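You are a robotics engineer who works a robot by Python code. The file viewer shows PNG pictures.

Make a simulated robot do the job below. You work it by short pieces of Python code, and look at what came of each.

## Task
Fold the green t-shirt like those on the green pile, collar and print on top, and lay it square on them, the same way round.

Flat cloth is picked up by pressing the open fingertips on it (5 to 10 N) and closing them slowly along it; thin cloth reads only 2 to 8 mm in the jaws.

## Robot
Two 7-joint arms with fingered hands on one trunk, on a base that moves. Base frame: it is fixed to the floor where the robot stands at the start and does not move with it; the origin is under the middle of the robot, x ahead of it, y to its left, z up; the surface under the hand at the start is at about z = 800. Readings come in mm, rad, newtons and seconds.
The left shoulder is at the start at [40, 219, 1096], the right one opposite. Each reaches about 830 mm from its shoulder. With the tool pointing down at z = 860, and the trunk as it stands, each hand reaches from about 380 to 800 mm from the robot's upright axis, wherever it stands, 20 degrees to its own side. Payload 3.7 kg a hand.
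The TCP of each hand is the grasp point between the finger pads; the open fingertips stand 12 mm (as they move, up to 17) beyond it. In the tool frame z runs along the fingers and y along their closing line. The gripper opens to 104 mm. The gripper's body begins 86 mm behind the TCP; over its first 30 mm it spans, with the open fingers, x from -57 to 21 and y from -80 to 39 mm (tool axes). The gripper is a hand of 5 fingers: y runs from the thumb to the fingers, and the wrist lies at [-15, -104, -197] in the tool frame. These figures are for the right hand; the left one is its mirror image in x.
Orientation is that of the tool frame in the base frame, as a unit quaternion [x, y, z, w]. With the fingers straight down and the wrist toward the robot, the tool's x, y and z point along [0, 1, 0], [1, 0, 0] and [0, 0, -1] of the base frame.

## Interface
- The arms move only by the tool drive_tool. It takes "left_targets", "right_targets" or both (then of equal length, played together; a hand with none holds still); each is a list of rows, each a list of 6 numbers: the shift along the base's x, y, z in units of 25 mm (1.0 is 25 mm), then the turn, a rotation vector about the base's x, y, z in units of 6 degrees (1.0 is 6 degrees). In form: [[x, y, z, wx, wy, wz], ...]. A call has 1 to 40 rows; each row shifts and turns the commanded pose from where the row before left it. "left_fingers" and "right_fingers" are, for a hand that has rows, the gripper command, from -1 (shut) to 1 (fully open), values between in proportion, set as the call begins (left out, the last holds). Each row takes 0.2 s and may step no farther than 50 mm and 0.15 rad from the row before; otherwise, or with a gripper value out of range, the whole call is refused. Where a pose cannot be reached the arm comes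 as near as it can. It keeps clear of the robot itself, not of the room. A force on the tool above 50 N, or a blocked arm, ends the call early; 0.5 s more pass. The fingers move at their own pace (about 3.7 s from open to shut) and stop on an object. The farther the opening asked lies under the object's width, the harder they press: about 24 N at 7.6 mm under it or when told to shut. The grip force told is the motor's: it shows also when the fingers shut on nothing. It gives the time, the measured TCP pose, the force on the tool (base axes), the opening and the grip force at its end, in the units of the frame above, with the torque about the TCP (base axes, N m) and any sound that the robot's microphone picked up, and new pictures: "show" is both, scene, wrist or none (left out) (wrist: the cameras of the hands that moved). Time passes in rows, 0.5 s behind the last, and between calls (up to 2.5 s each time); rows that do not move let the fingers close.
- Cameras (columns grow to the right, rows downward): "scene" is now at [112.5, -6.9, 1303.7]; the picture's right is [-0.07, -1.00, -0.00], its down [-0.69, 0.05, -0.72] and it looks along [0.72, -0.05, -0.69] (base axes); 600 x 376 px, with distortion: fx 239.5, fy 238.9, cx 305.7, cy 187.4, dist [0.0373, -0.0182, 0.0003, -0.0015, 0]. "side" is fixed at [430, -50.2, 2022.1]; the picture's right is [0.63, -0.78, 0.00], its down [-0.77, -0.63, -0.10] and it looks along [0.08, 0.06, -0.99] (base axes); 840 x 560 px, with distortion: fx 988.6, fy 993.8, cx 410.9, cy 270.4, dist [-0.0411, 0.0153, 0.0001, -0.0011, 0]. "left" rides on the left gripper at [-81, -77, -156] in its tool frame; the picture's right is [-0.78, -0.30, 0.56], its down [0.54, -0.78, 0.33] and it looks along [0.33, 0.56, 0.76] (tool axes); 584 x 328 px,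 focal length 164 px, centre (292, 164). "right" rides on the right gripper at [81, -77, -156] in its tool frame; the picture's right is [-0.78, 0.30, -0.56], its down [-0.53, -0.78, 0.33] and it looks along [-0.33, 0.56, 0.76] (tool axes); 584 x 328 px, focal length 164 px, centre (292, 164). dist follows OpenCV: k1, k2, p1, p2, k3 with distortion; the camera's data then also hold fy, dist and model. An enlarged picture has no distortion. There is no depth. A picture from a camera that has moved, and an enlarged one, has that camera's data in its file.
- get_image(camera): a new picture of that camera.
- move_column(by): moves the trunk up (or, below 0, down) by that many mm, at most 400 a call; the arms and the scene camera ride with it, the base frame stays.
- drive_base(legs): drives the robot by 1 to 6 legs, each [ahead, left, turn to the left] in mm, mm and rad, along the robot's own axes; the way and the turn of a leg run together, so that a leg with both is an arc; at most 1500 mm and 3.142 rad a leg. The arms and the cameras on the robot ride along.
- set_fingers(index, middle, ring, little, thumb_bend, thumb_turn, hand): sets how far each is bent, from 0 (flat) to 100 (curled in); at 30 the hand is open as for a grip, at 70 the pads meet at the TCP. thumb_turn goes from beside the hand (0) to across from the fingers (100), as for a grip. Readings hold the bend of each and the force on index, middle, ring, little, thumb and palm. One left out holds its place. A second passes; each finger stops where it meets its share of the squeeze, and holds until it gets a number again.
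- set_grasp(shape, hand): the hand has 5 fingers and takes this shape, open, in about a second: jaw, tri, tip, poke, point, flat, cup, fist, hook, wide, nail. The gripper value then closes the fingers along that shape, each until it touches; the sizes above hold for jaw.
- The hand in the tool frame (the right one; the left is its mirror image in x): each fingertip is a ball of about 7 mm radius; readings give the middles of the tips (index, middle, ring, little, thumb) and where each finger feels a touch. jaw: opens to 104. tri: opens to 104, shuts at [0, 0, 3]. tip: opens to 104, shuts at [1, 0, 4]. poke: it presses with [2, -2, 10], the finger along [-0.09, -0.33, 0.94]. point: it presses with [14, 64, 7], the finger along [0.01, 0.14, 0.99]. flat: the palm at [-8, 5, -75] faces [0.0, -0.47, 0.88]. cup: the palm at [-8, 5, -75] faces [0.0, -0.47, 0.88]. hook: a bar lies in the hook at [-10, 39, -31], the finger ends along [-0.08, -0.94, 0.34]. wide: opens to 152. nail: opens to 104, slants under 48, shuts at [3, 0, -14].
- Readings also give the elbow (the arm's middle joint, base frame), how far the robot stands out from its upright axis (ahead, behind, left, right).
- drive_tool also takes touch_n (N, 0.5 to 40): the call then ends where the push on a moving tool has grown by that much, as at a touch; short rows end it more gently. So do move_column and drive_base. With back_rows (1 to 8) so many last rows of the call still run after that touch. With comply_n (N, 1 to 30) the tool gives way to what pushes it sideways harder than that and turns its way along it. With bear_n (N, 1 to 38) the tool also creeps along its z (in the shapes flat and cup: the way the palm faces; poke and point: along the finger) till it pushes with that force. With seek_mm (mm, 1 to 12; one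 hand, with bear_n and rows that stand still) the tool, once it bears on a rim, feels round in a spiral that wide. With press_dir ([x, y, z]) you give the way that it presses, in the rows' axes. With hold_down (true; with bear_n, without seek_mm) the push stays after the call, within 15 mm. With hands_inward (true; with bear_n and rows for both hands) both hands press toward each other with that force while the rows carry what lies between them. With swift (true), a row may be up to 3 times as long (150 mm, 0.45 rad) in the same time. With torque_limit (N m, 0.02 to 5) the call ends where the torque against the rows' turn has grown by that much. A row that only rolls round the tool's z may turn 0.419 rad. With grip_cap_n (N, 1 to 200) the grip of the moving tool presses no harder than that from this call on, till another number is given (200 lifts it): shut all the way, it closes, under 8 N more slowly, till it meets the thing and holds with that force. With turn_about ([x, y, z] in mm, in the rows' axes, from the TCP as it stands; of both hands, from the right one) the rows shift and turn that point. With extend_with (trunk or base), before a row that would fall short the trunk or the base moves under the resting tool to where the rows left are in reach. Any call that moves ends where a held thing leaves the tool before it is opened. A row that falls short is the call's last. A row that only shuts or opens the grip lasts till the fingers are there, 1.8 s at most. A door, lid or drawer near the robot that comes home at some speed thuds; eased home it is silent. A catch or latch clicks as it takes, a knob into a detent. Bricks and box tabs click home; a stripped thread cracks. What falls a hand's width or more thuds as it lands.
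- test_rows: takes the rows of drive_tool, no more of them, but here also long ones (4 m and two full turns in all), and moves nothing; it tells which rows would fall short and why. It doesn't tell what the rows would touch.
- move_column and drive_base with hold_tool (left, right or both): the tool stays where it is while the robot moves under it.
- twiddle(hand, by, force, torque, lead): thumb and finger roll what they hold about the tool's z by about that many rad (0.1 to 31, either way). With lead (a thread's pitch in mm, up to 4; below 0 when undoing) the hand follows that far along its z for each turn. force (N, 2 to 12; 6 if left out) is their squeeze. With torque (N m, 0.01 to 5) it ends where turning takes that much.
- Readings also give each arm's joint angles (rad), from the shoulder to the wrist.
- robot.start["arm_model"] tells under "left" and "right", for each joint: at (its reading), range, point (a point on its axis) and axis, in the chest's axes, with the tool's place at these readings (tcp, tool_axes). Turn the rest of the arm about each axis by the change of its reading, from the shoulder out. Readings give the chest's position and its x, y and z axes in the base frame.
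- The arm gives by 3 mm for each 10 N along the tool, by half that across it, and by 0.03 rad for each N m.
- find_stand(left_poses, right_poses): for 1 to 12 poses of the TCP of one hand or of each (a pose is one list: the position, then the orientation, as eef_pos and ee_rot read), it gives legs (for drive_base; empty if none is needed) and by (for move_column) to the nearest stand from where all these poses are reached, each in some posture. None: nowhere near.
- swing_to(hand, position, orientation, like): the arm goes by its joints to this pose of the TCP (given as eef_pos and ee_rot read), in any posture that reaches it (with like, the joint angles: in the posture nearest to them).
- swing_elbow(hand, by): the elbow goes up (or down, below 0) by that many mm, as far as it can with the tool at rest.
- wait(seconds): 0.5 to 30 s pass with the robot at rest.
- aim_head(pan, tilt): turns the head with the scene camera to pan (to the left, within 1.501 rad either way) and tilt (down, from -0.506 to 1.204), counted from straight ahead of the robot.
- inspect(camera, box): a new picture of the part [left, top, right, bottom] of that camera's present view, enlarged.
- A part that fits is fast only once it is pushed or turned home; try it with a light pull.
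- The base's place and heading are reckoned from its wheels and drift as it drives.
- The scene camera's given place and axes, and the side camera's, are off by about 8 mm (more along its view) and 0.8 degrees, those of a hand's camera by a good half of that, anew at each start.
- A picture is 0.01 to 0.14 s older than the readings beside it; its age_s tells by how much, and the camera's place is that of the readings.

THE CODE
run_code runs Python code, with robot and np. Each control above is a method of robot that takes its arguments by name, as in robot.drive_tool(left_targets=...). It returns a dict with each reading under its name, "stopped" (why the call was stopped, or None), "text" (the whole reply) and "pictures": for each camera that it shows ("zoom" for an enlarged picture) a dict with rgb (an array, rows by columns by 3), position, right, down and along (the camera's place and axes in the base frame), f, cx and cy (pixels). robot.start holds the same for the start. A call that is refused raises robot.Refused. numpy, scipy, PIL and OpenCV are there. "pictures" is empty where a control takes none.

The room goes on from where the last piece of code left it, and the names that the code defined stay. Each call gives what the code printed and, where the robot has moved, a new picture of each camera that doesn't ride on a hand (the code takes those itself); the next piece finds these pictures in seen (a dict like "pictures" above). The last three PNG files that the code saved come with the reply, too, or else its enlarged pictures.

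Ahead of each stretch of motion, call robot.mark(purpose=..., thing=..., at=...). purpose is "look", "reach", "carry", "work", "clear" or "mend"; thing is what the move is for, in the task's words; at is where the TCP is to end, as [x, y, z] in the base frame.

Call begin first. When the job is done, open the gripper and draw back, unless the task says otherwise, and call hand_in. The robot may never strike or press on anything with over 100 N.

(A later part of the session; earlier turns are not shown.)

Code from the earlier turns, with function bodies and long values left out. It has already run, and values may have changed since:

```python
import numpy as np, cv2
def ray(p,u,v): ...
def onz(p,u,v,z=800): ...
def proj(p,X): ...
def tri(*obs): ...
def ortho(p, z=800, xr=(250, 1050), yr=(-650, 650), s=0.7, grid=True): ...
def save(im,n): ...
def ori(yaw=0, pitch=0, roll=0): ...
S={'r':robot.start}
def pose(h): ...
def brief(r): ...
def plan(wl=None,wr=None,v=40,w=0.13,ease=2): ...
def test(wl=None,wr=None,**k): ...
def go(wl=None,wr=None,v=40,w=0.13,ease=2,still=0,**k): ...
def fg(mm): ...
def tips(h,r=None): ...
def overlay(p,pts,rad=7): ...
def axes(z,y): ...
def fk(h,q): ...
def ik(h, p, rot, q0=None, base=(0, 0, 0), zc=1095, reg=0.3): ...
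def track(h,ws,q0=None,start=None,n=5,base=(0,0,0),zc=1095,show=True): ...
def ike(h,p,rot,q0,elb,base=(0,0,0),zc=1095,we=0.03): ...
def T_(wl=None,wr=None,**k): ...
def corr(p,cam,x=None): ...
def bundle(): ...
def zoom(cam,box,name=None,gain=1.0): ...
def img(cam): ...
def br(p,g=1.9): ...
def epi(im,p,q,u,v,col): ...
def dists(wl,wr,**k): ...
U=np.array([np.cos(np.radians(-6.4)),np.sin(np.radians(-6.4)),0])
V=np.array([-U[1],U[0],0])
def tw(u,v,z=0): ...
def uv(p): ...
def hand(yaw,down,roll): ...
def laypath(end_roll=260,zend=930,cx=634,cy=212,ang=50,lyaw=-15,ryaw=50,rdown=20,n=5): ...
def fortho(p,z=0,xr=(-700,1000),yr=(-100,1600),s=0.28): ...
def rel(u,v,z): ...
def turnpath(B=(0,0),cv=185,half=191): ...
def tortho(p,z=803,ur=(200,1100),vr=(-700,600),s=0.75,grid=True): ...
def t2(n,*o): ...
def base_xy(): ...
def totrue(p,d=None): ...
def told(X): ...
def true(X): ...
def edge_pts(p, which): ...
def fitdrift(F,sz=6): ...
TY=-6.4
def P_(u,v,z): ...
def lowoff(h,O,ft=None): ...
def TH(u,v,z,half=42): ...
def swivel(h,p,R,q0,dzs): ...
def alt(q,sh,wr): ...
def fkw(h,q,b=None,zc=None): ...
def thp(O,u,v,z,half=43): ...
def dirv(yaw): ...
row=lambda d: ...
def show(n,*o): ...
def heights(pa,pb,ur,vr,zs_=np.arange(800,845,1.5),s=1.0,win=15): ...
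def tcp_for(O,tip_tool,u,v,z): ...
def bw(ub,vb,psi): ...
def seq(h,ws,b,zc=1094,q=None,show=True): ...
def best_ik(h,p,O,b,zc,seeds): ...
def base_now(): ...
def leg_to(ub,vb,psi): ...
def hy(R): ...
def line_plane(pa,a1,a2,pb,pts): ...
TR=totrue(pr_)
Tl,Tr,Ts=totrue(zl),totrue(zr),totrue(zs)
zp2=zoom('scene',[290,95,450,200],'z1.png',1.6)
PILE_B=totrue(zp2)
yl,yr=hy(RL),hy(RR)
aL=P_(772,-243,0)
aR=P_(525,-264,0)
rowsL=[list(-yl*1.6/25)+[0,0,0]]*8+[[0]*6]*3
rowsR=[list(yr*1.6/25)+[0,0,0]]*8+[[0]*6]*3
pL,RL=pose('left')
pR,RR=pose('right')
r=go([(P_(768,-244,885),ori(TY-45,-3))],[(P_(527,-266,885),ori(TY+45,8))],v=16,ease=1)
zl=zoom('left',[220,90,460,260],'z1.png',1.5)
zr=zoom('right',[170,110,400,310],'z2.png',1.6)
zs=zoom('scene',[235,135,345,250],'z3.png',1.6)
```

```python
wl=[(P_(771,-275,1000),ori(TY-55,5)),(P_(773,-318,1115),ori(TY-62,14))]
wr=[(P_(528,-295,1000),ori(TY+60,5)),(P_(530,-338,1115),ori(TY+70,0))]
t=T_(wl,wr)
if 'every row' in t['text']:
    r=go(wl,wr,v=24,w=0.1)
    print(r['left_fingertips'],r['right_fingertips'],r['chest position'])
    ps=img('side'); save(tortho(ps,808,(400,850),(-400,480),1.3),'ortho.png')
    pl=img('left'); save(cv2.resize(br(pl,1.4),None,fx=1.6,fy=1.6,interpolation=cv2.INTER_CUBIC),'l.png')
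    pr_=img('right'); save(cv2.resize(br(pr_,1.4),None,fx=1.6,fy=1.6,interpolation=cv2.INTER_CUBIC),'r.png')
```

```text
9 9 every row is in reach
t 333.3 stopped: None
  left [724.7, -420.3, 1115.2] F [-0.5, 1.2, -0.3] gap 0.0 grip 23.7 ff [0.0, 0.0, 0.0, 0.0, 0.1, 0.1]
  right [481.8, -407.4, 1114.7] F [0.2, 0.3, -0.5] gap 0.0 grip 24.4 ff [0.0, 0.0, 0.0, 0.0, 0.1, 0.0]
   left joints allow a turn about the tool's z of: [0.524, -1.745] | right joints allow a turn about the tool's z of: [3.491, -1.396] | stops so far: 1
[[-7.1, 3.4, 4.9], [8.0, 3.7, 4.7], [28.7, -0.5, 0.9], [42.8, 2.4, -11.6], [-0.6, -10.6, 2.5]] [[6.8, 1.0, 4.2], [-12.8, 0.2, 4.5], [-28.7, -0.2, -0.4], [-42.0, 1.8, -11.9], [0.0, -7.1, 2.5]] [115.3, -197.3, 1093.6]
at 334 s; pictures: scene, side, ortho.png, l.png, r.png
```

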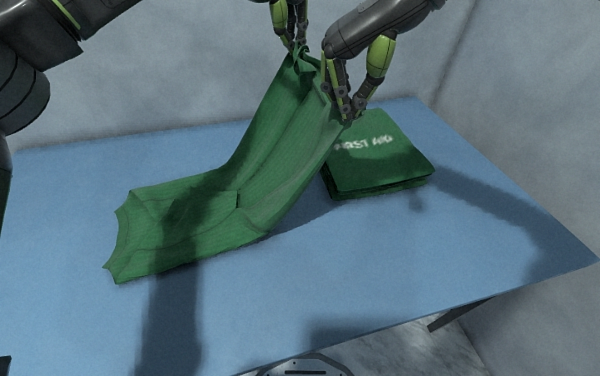

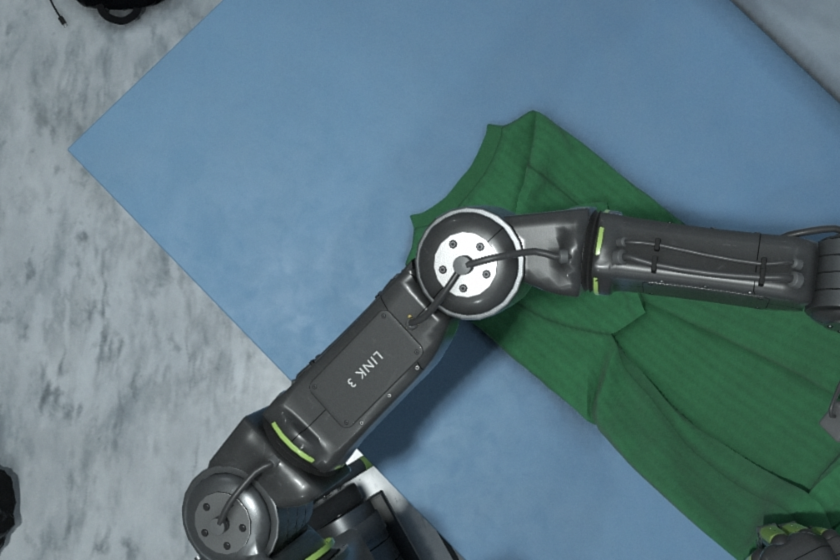

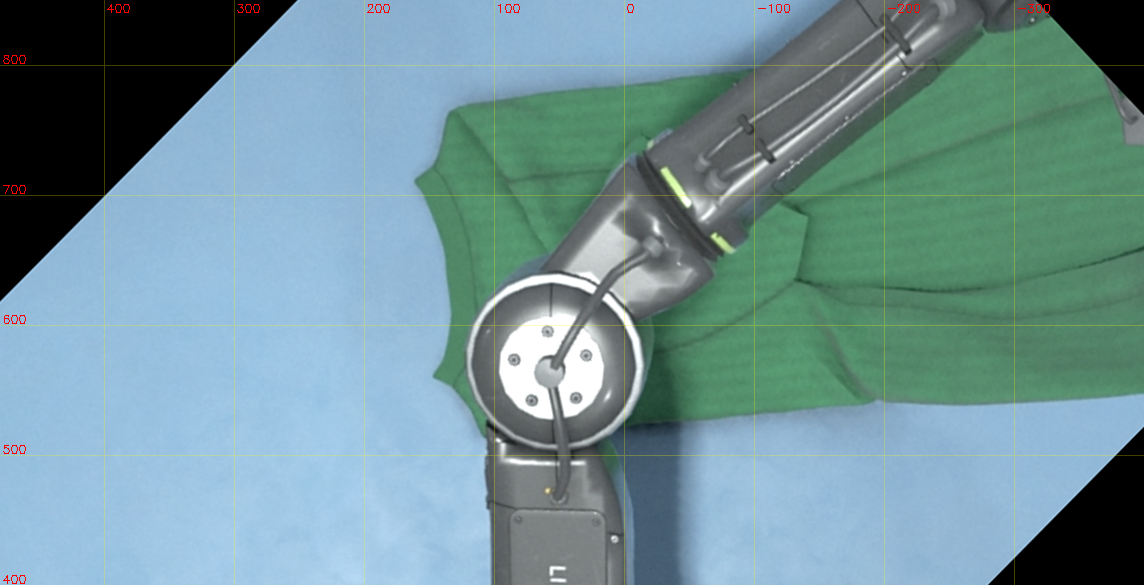

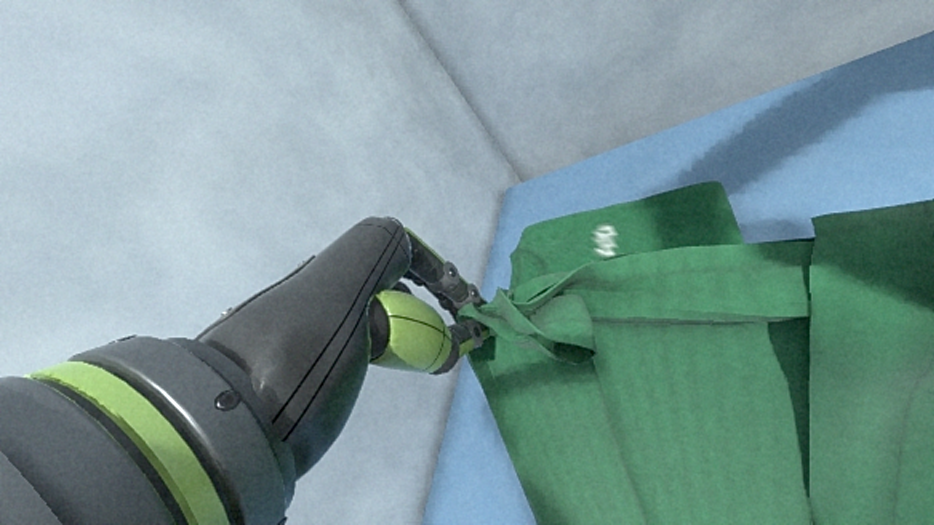

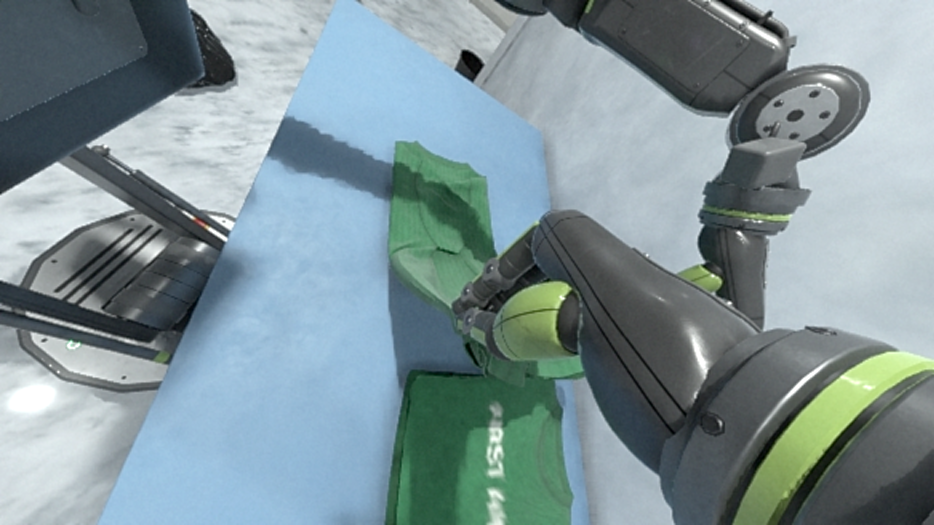

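```python
robot.mark(purpose='work',thing='green t-shirt: fold the hem up to the collar',at=P_(764,113,835).tolist())
wl=[(P_(783,-288,1090),ori(TY-72,14))];wr=[(P_(540,-307,1090),ori(TY+80,0))]
t=T_(wl,wr)
r=go(wl,wr,v=24,w=0.1,ease=1)
u0,v0,p0=base_now()
r=brief(robot.drive_base(legs=[leg_to(u0+3,v0+170,p0)]))
print(base_now(),uv(true(pose('left')[0])),uv(true(pose('right')[0])))
ps=img('side');pc=img('scene')
save(np.vstack([tortho(ps,808,(400,900),(-400,300),1.2),tortho(totrue(pc),808,(400,900),(-400,300),1.2)]),'ortho.png')
```

```text
2 2 every row is in reach
t 335.2 stopped: None
  left [740.3, -390.6, 1089.1] F [-0.5, 1.0, -0.2] gap 0.0 grip 24.2 ff [0.0, 0.1, 0.1, 0.0, 0.0, 0.1]
  right [496.4, -377.6, 1089.7] F [0.0, 0.2, -0.5] gap 0.0 grip 24.3 ff [0.1, 0.1, 0.0, 0.0, 0.0, 0.0]
   left joints allow a turn about the tool's z of: [0.349, -2.094] | right joints allow a turn about the tool's z of: [3.665, -1.222] | stops so far: 1
t 337.5 stopped: None
  left [766.0, -223.7, 1089.3] F [-0.8, 0.9, 0.0] gap 0.0 grip 24.1 ff [0.0, 0.0, 0.0, 0.2, 0.0, 0.0]
  right [522.2, -209.6, 1089.8] F [0.1, 0.1, -0.4] gap 0.0 grip 24.1 ff [0.0, 0.0, 0.0, 0.0, 0.0, 0.1]
   stops so far: 1
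(np.float64(142.4169547783982), np.float64(-6.1309526537071095), np.float64(-14.55757674910261)) [ 791.15 -118.6  1089.3 ] [ 547.6  -136.45 1089.8 ]
at 338 s; pictures: scene, side, ortho.png
```

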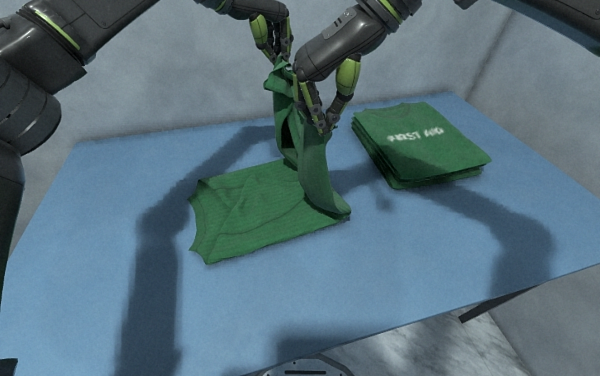

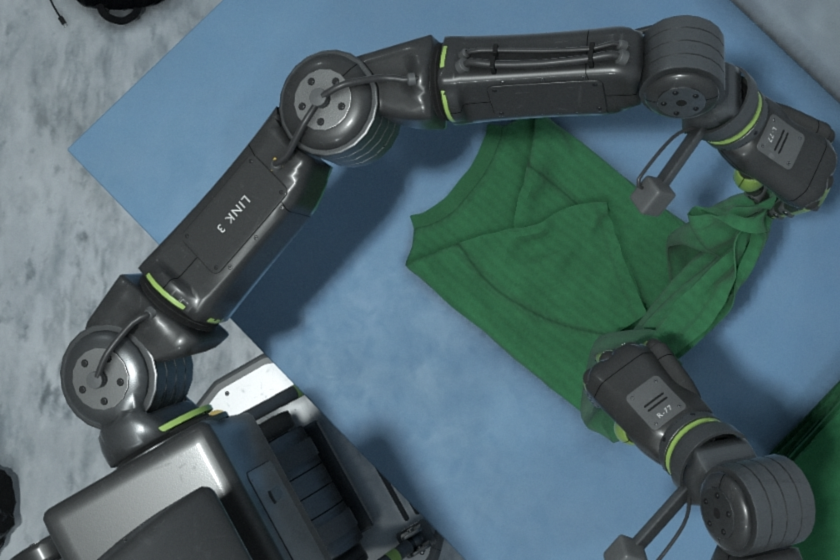

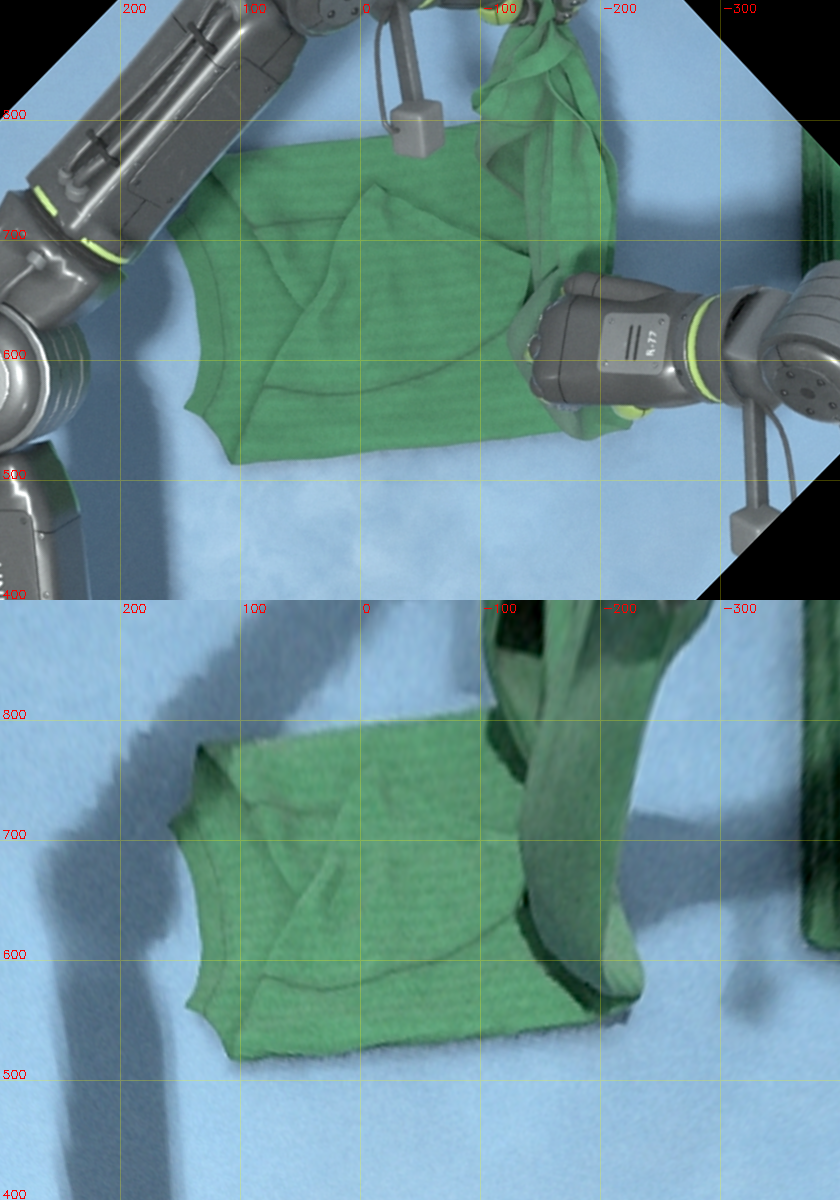

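```python
zs=zoom('scene',[230,40,400,240],'z1.png',1.7)
pl=img('left'); save(cv2.resize(br(pl,1.5),None,fx=1.6,fy=1.6,interpolation=cv2.INTER_CUBIC),'l.png')
zd=zoom('side',[560,170,820,400],'z3.png',1.7)
```

```text
at 338 s; pictures: z1.png, l.png, z3.png
```

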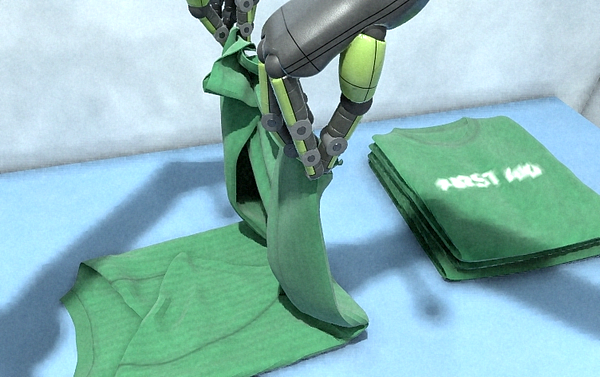

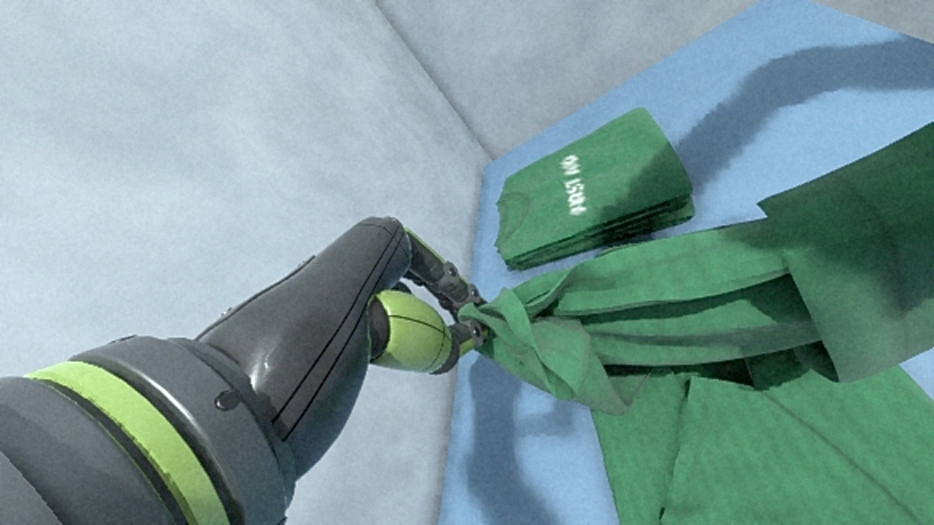

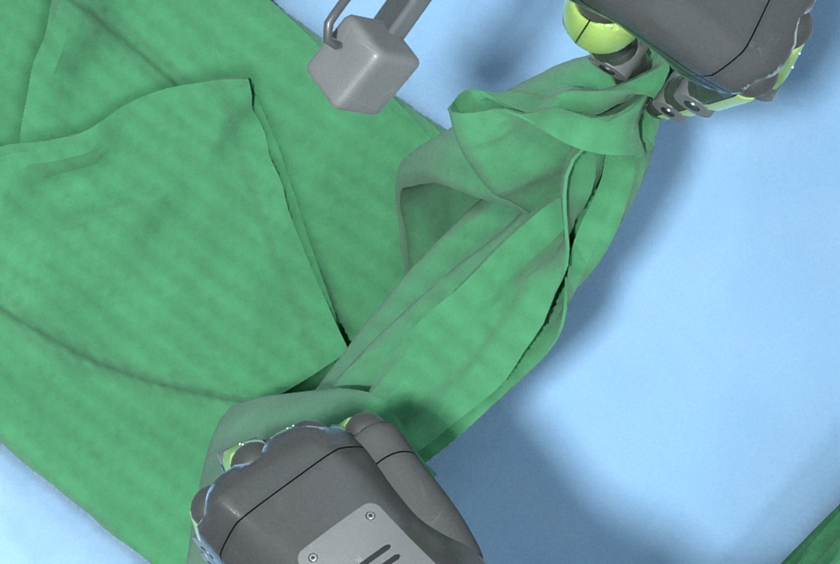

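```python
ax=np.array([-0.095,0.995]);lt=np.array([0.995,0.095]);N_=np.array([636,153.])
def SP(s,t,z): q=N_+s*ax+t*lt;return P_(q[0],q[1],z)
print([( (uv(true(pose(h)[0]))[:2]-N_)@ax,(uv(true(pose(h)[0]))[:2]-N_)@lt) for h in ('left','right')])
SS=[(-258,1100),(-200,1050),(-140,985),(-90,915),(-62,868)]
yL=[-75,-80,-86,-92,-96];yR=[84,90,98,106,112]
wl=[(SP(s-5,126,z),ori(TY+y,10)) for (s,z),y in zip(SS,yL)]
wr=[(SP(s,-122,z),ori(TY+y,0)) for (s,z),y in zip(SS,yR)]
t=T_(wl,wr)
if 'every row' in t['text']:
    r=go(wl,wr,v=20,w=0.1)
    print(r['left_fingertips'],r['right_fingertips'],r['left_joint angles'],r['right_joint angles'])
    ps=img('side'); save(tortho(ps,815,(450,850),(-300,250),1.8),'ortho.png')
    zs=zoom('scene',[160,130,370,285],'z1.png',1.7)
    pl=img('left'); save(cv2.resize(br(pl,1.5),None,fx=1.6,fy=1.6,interpolation=cv2.INTER_CUBIC),'l.png')
```

```text
[(np.float64(-284.9834363681378), np.float64(128.57388663923786)), (np.float64(-279.60497059263975), np.float64(-115.45821518017797))]
11 11 every row is in reach
t 343.0 stopped: None
  left [769.1, -6.5, 869.3] F [-0.4, 0.6, -0.5] gap 0.0 grip 24.4 ff [0.0, 0.1, 0.1, 0.0, 0.0, 0.0]
  right [522.6, 7.8, 869.1] F [0.3, 0.6, -0.1] gap 0.0 grip 24.4 ff [0.0, 0.0, 0.0, 0.0, 0.1, 0.0]
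   left joints allow a turn about the tool's z of: [0.524, -3.84] | right joints allow a turn about the tool's z of: [2.618, -0.873] | stops so far: 1
[[-7.1, 3.4, 4.9], [8.0, 3.7, 4.7], [28.7, -0.5, 0.9], [42.8, 2.4, -11.6], [-0.8, -9.3, 3.1]] [[6.4, 0.5, 2.9], [-12.8, 0.2, 4.5], [-28.7, -0.2, -0.4], [-42.0, 1.8, -11.9], [0.0, -7.1, 2.5]] [1.386, 0.796, -1.368, 1.002, 2.21, -1.297, -1.325] [1.531, -0.051, -1.606, 1.382, 2.04, -1.103, -0.929]
at 343 s; pictures: scene, side, ortho.png, z1.png, l.png
```

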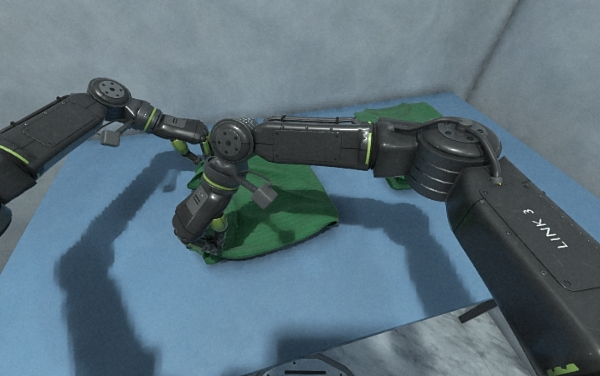

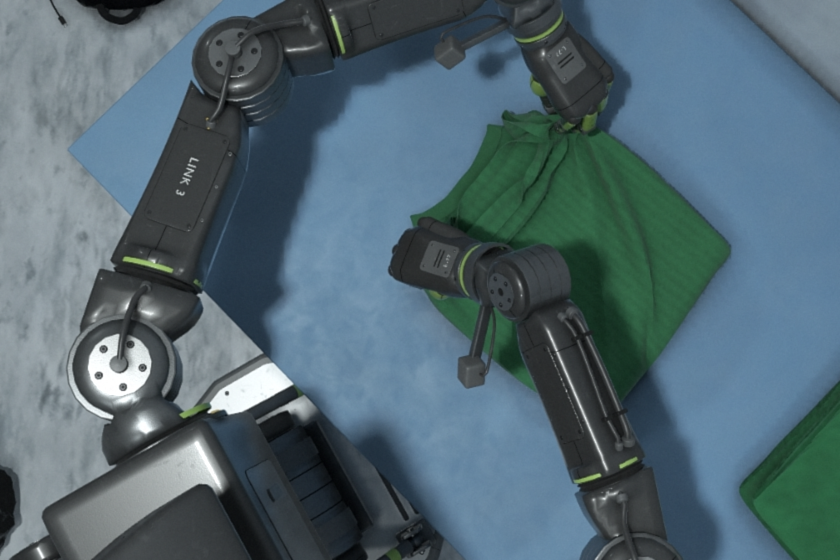

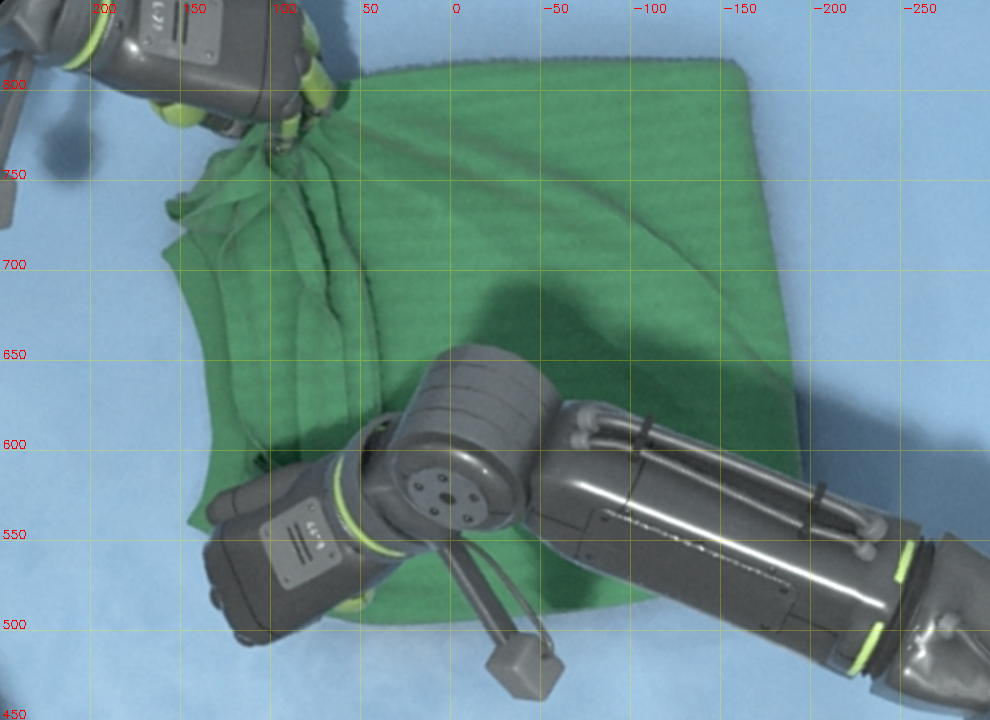

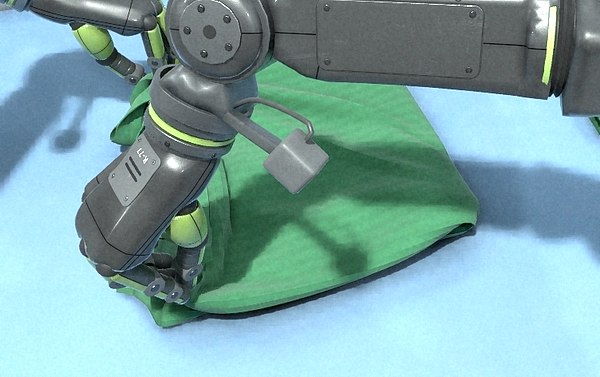

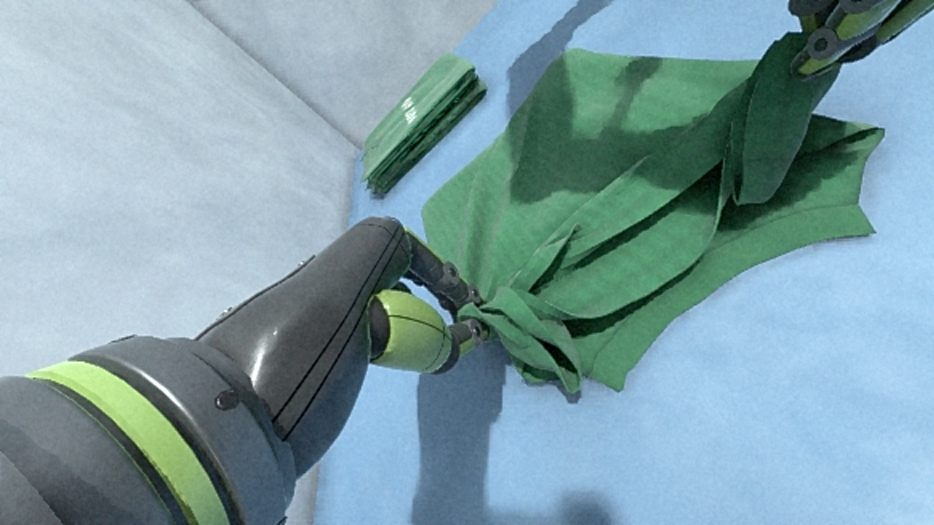

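```python
wl=[(SP(-60,128,858),ori(TY-72,6)),(SP(-54,130,838),ori(TY-62,4))]
wr=[(SP(-55,-126,855),ori(TY+108,0)),(SP(-49,-128,834),ori(TY+104,0))]
t=T_(wl,wr)
r=go(wl,wr,v=10,w=0.1,ease=1)
ps=img('side'); save(tortho(ps,820,(450,850),(-300,250),1.8),'ortho.png')
zl=zoom('left',[270,30,560,270],'z1.png',1.6)
zr=zoom('right',[130,120,420,320],'z2.png',1.6)
```

```text
7 7 every row is in reach
t 345.2 stopped: None
  left [775.7, 7.5, 837.7] F [-0.4, 0.0, 0.5] gap 0.0 grip 23.1 ff [0.1, 0.0, 0.0, 0.1, 0.0, 0.0]
  right [517.4, 21.0, 834.3] F [-0.1, 0.4, 0.5] gap 0.0 grip 24.3 ff [0.1, 0.0, 0.0, 0.1, 0.0, 0.0]
   left joints allow a turn about the tool's z of: [1.222, -3.316] | right joints allow a turn about the tool's z of: [2.269, -0.873] | stops so far: 1
at 345 s; pictures: scene, side, ortho.png, z1.png, z2.png
```

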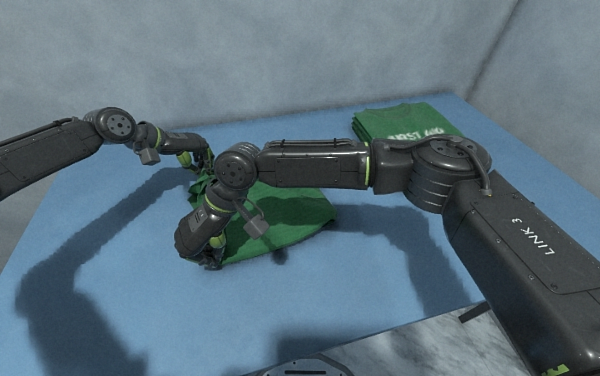

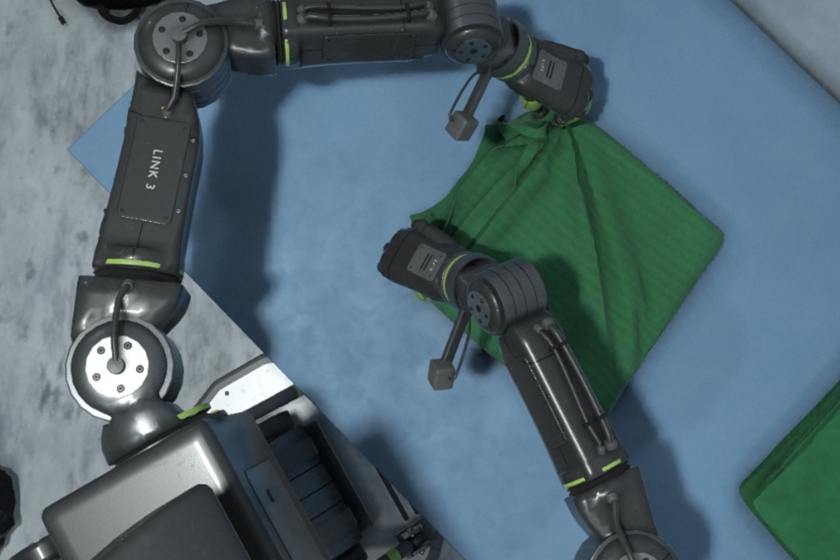

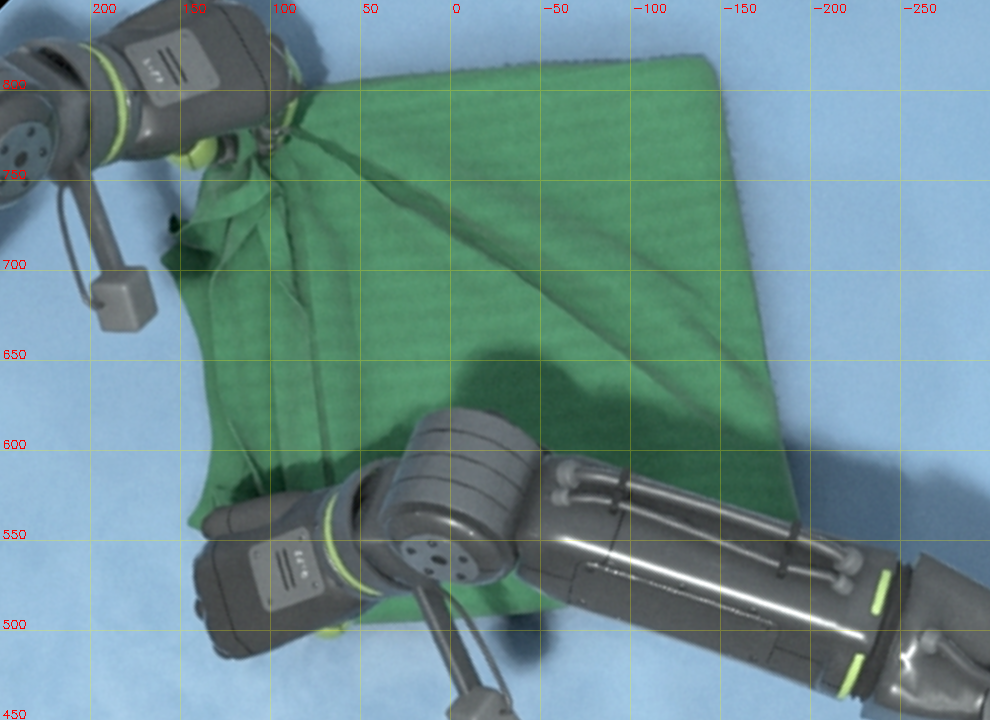

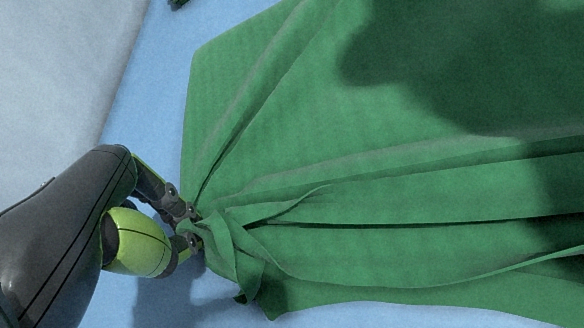

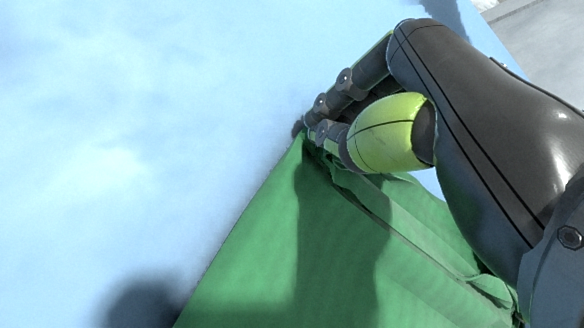

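```python
pL,RL=pose('left');pR,RR=pose('right')
r=go([(SP(-60,126,834),RL)],[(SP(-51,-123,830),RR)],v=5,ease=0)
robot.mark(purpose='clear',thing='green t-shirt, folded in half',at=SP(-30,126,890).tolist())
A3=np.r_[ax[0]*U[:2]+ax[1]*V[:2],0]
rows=[row(2*A3+[0,0,1])]*6+[row(4*A3+[0,0,6]),row(5*A3+[0,0,14]),row(5*A3+[0,0,18]),row(3*A3+[0,0,12])]
r=brief(robot.drive_tool(left_targets=rows,right_targets=rows,left_fingers=fg(40),right_fingers=fg(40)))
ps=img('side'); save(tortho(ps,820,(450,850),(-300,250),1.8),'ortho.png')
zl=zoom('left',[270,40,560,280],'z1.png',1.6)
zr=zoom('right',[150,140,440,328],'z2.png',1.6)
```

```text
t 346.1 stopped: None
  left [771.8, 1.6, 834.1] F [0.1, 0.7, 0.8] gap 0.0 grip 24.1 ff [0.1, 0.1, 0.0, 0.0, 0.0, 0.0]
  right [522.8, 19.2, 829.9] F [-0.4, 0.6, 1.2] gap 0.0 grip 24.1 ff [0.0, 0.0, 0.0, 0.1, 0.0, 0.1]
   left joints allow a turn about the tool's z of: [1.222, -3.316] | right joints allow a turn about the tool's z of: [2.269, -0.873] | stops so far: 1
t 348.7 stopped: None
  left [772.1, 30.5, 890.4] F [0.0, 0.9, -0.3] gap 40.7 grip 0.0 ff [0.0, 0.1, 0.1, 0.0, 0.0, 0.1]
  right [523.0, 48.6, 886.2] F [-0.1, 0.1, -0.2] gap 38.9 grip 0.1 ff [0.1, 0.0, 0.1, 0.0, 0.0, 0.1]
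   left joints allow a turn about the tool's z of: [1.396, -3.491] | right joints allow a turn about the tool's z of: [2.094, -0.698] | stops so far: 1
at 349 s; pictures: scene, side, ortho.png, z1.png, z2.png
```

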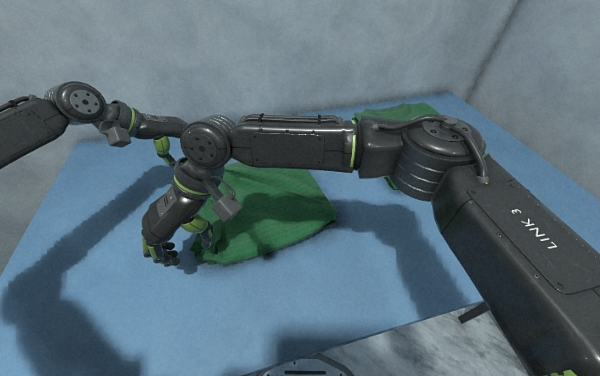

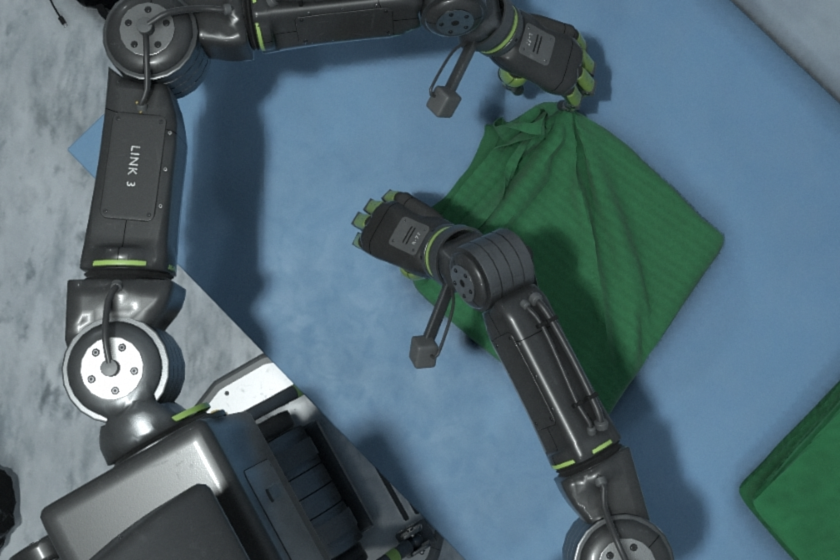

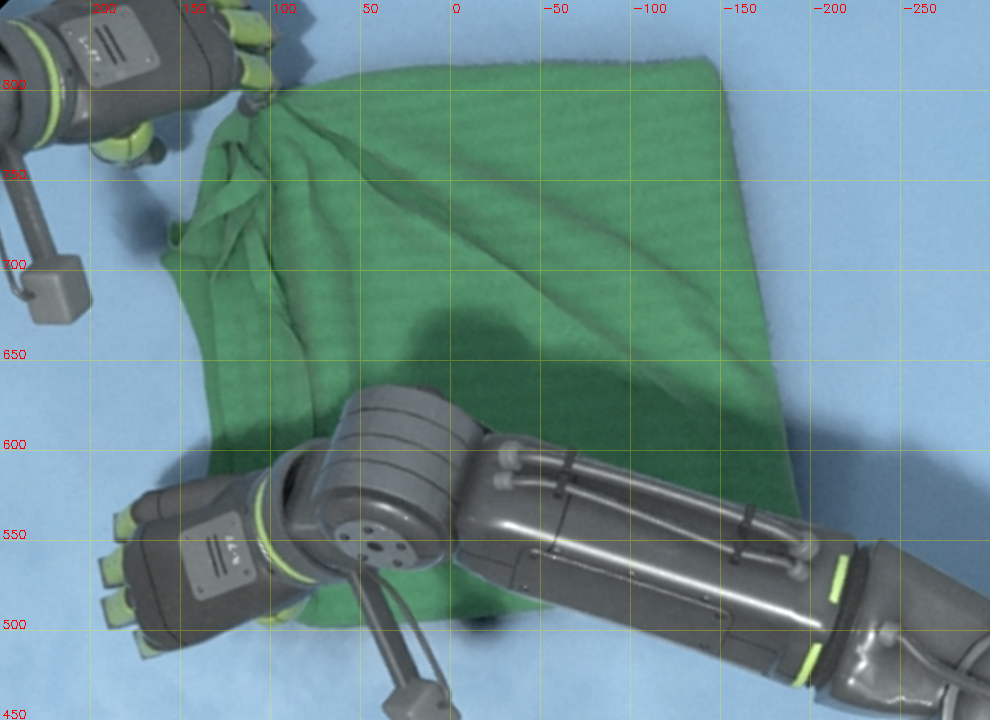

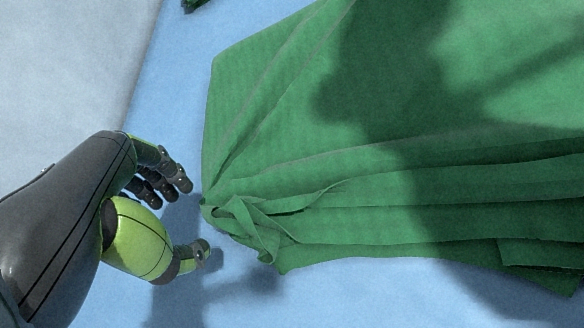

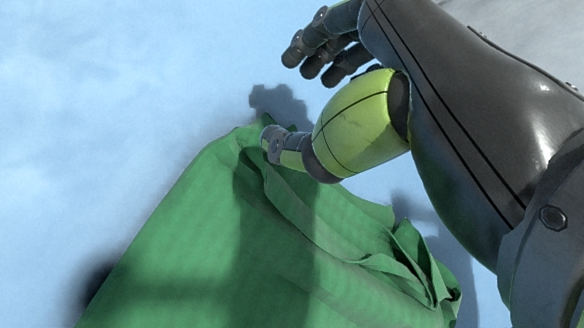

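```python
ps=img('side')
zb=zoom('side',[0,380,240,560],'z1.png',1.5)
for z_ in (0,100,250): print(z_,uv(onz(ps,20,515,z_)).round(),uv(onz(ps,0,468,z_)).round())
print('from right wrist earlier')
for z_ in (0,100,250): print(z_,[uv(onz(TR,x/1.8,y/1.8,z_)).round() for x,y in [(215,110),(275,105),(330,112),(380,85),(435,35)]])
print(S['r']['stands out'])
```

```text
0 [-348.  363.    0.] [-315.  461.    0.]
100 [-309.  345.  100.] [-278.  439.  100.]
250 [-251.  318.  250.] [-222.  404.  250.]
from right wrist earlier
0 [array([-367.,  383.,    0.]), array([-324.,  562.,    0.]), array([-230.,  720.,    0.]), array([-259., 1097.,    0.]), array([-429., 1930.,    0.])]
100 [array([-286.,  310.,  100.]), array([-246.,  472.,  100.]), array([-162.,  615.,  100.]), array([-188.,  955.,  100.]), array([-341., 1707.,  100.])]
250 [array([-163.,  201.,  250.]), array([-130.,  337.,  250.]), array([-59., 457., 250.]), array([-81., 742., 250.]), array([-209., 1373.,  250.])]
[630.0, 380.0, 550.0, 280.0]
at 349 s; pictures: z1.png
```

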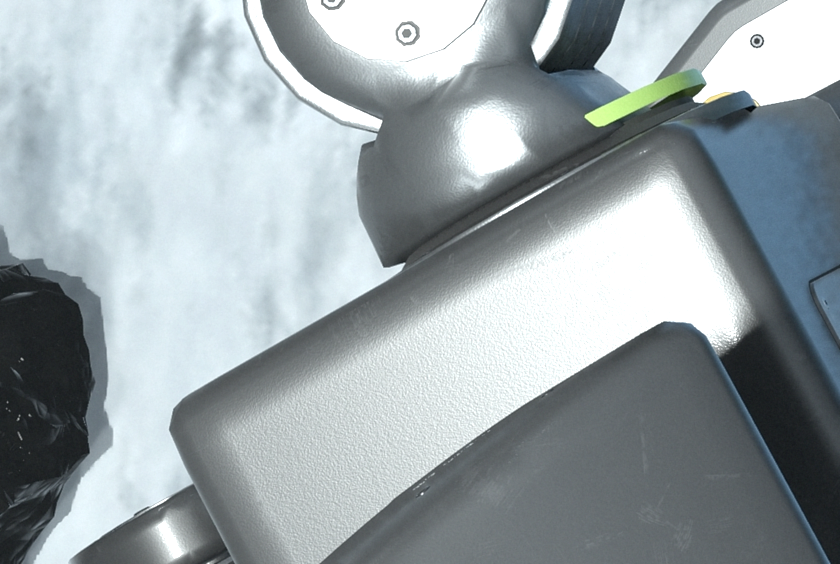

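```python
robot.mark(purpose='reach',thing='collar end of the folded green t-shirt',at=SP(-40,-115,820).tolist())
r=brief(robot.drive_base(legs=[leg_to(143,208,-14)],hold_tool='both'))
print(base_now(),r['left_joint angles'],r['right_joint angles'],r['stands out'])
ps=img('side');pc=img('scene')
save(cv2.resize(br(pc,1.3),None,fx=1.8,fy=1.8,interpolation=cv2.INTER_CUBIC),'scene.png')
```

```text
t 353.8 stopped: None
  left [773.2, 31.0, 890.3] F [-0.3, 0.7, -0.1] gap 40.5 grip 0.0 ff [0.1, 0.0, 0.1, 0.0, 0.0, 0.0]
  right [524.8, 48.5, 886.0] F [-0.2, 0.4, -0.3] gap 38.9 grip 0.1 ff [0.0, 0.0, 0.0, 0.1, 0.0, 0.0]
   stops so far: 1
(np.float64(150.4634987383693), np.float64(209.2079967500184), np.float64(-14.32839363105028)) [1.574, 0.546, -1.621, 1.325, 1.611, -0.805, -0.038] [1.497, 0.489, -1.51, 1.733, 2.018, -1.19, -0.941] [690.0, 380.0, 430.0, 410.0]
at 354 s; pictures: scene, side, scene.png
```

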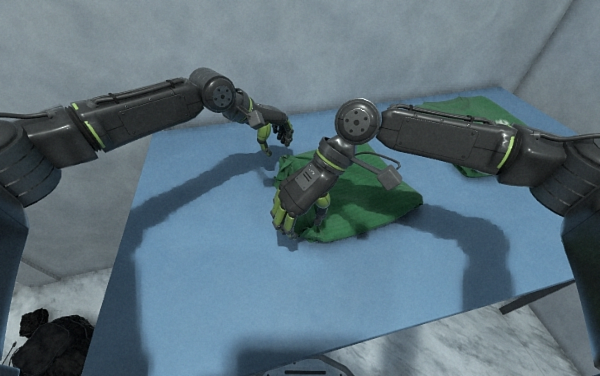

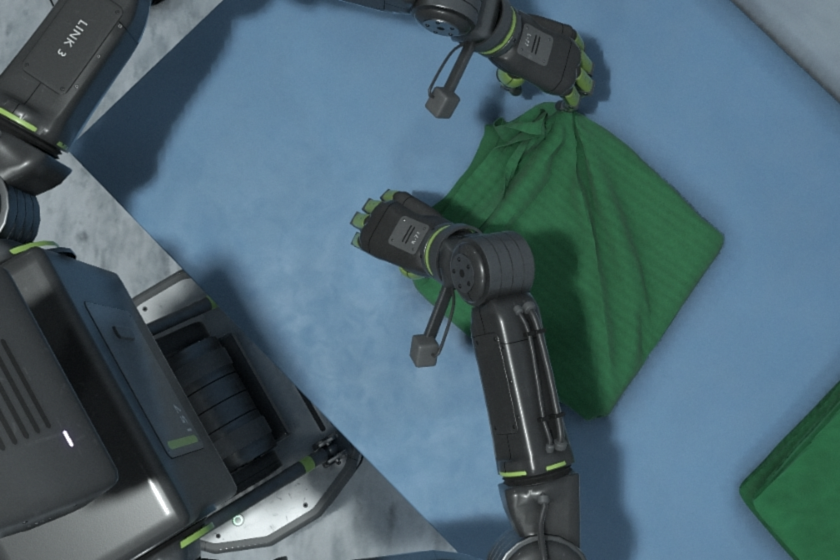

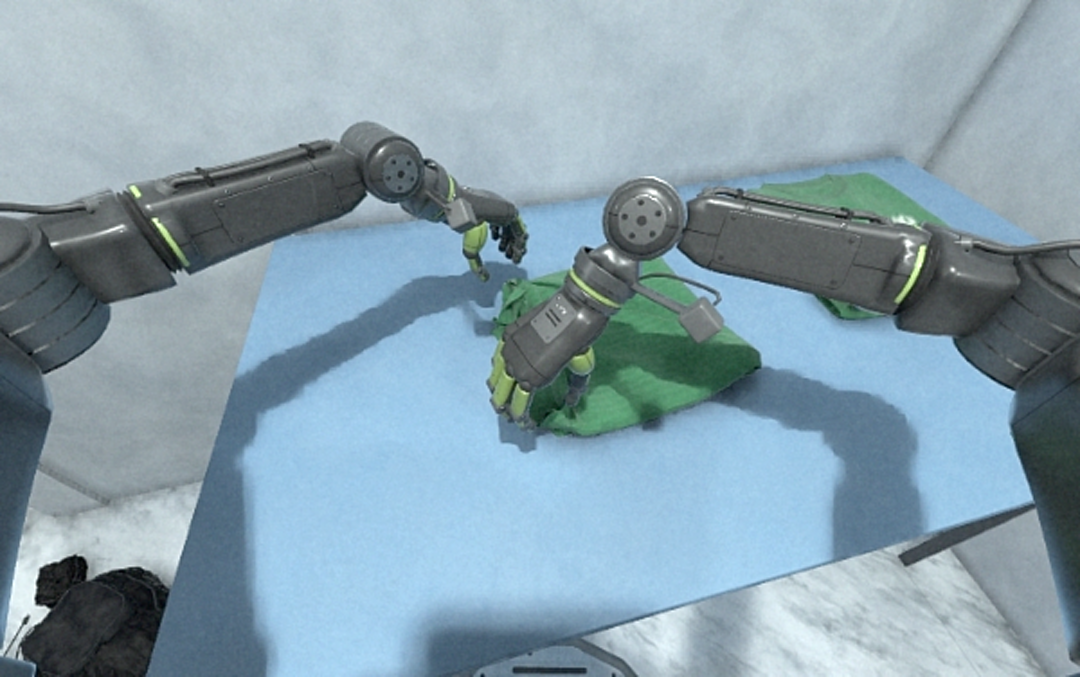

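```python
zd=zoom('side',[440,80,620,220],'z1.png',1.8)
zl=zoom('left',[355,185,485,275],'z2.png',1.8)
zs=zoom('scene',[262,140,322,190],'z3.png',1.9)
```

```text
at 354 s; pictures: z1.png, z2.png, z3.png
```

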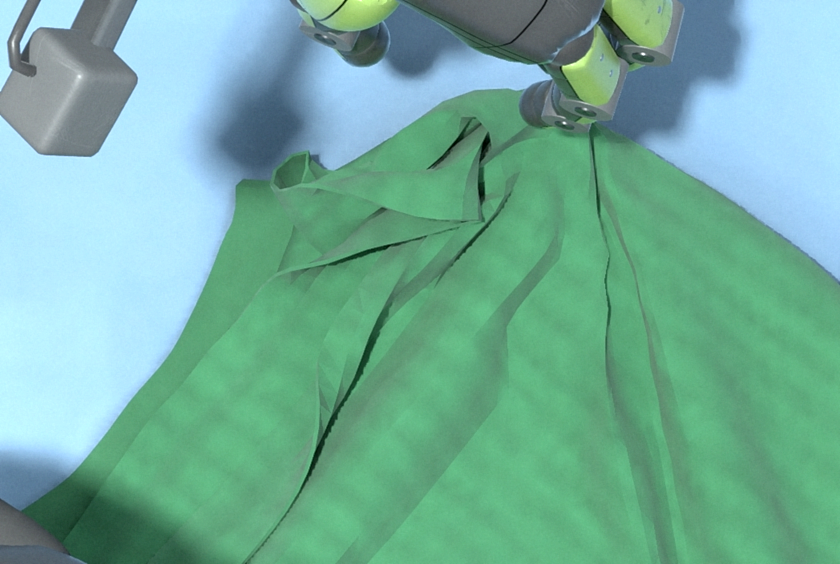

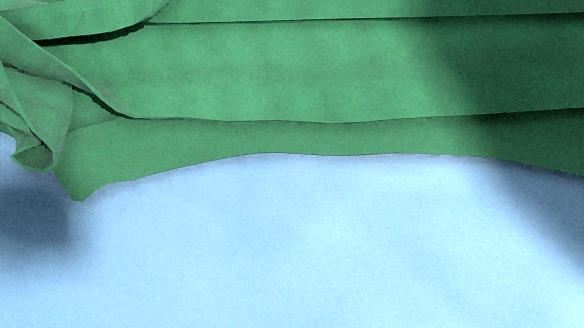

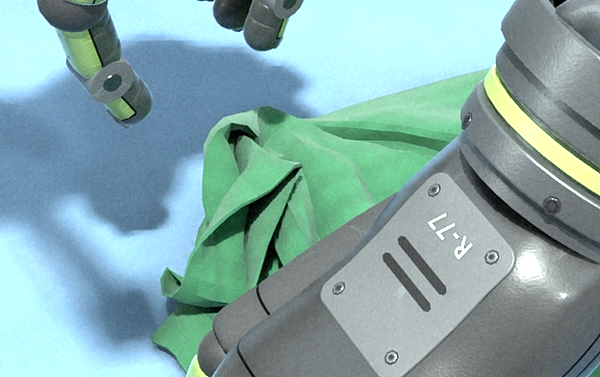

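```python
zs_b=zoom('scene',[285,170,435,250],'z2.png',1.8)
zr=zoom('right',[220,170,400,300],'z3.png',1.8)
save(cv2.resize(br(zr,1.7),None,fx=1.5,fy=1.5,interpolation=cv2.INTER_CUBIC),'z3.png')
print(fitdrift([((zd,238,182),(zs,152,338),804),((zd,484,221),(zs,302,166),835),((zd,305,153),(zs,168,268),820)],sz=8))
Ts=totrue(zs);Tl=totrue(zl)
show('neck far',(zd,238,182),(Ts,152,338),(Tl,81,201))
show('junction',(zd,484,221),(Ts,302,166))
show('tube',(zd,305,153),(Ts,168,268),(Tl,12,155))
show('loop',(zd,468,119),(Ts,236,128))
show('back edge',(zd,270,277),(Tl,125,117))
```

```text
drift [-6.31 19.56  0.07] rms 0.20209965453952985
[array([709.47, 163.64, 802.12]), array([745.75,  97.6 , 839.86]), array([726.86, 153.21, 819.02])]
neck far [705.9 165.3 804.6] [3.7 1.6 5.1]
junction [745.4  97.6 840.5] [0. 0.]
tube [724.9 154.7 819.2] [2.5 1.9 4.3]
loop [760.7 120.5 851.5] [1.7 1.7]
back edge [694.3 136.8 788.9] [3.7 3.7]
at 354 s; pictures: z2.png, z3.png
```

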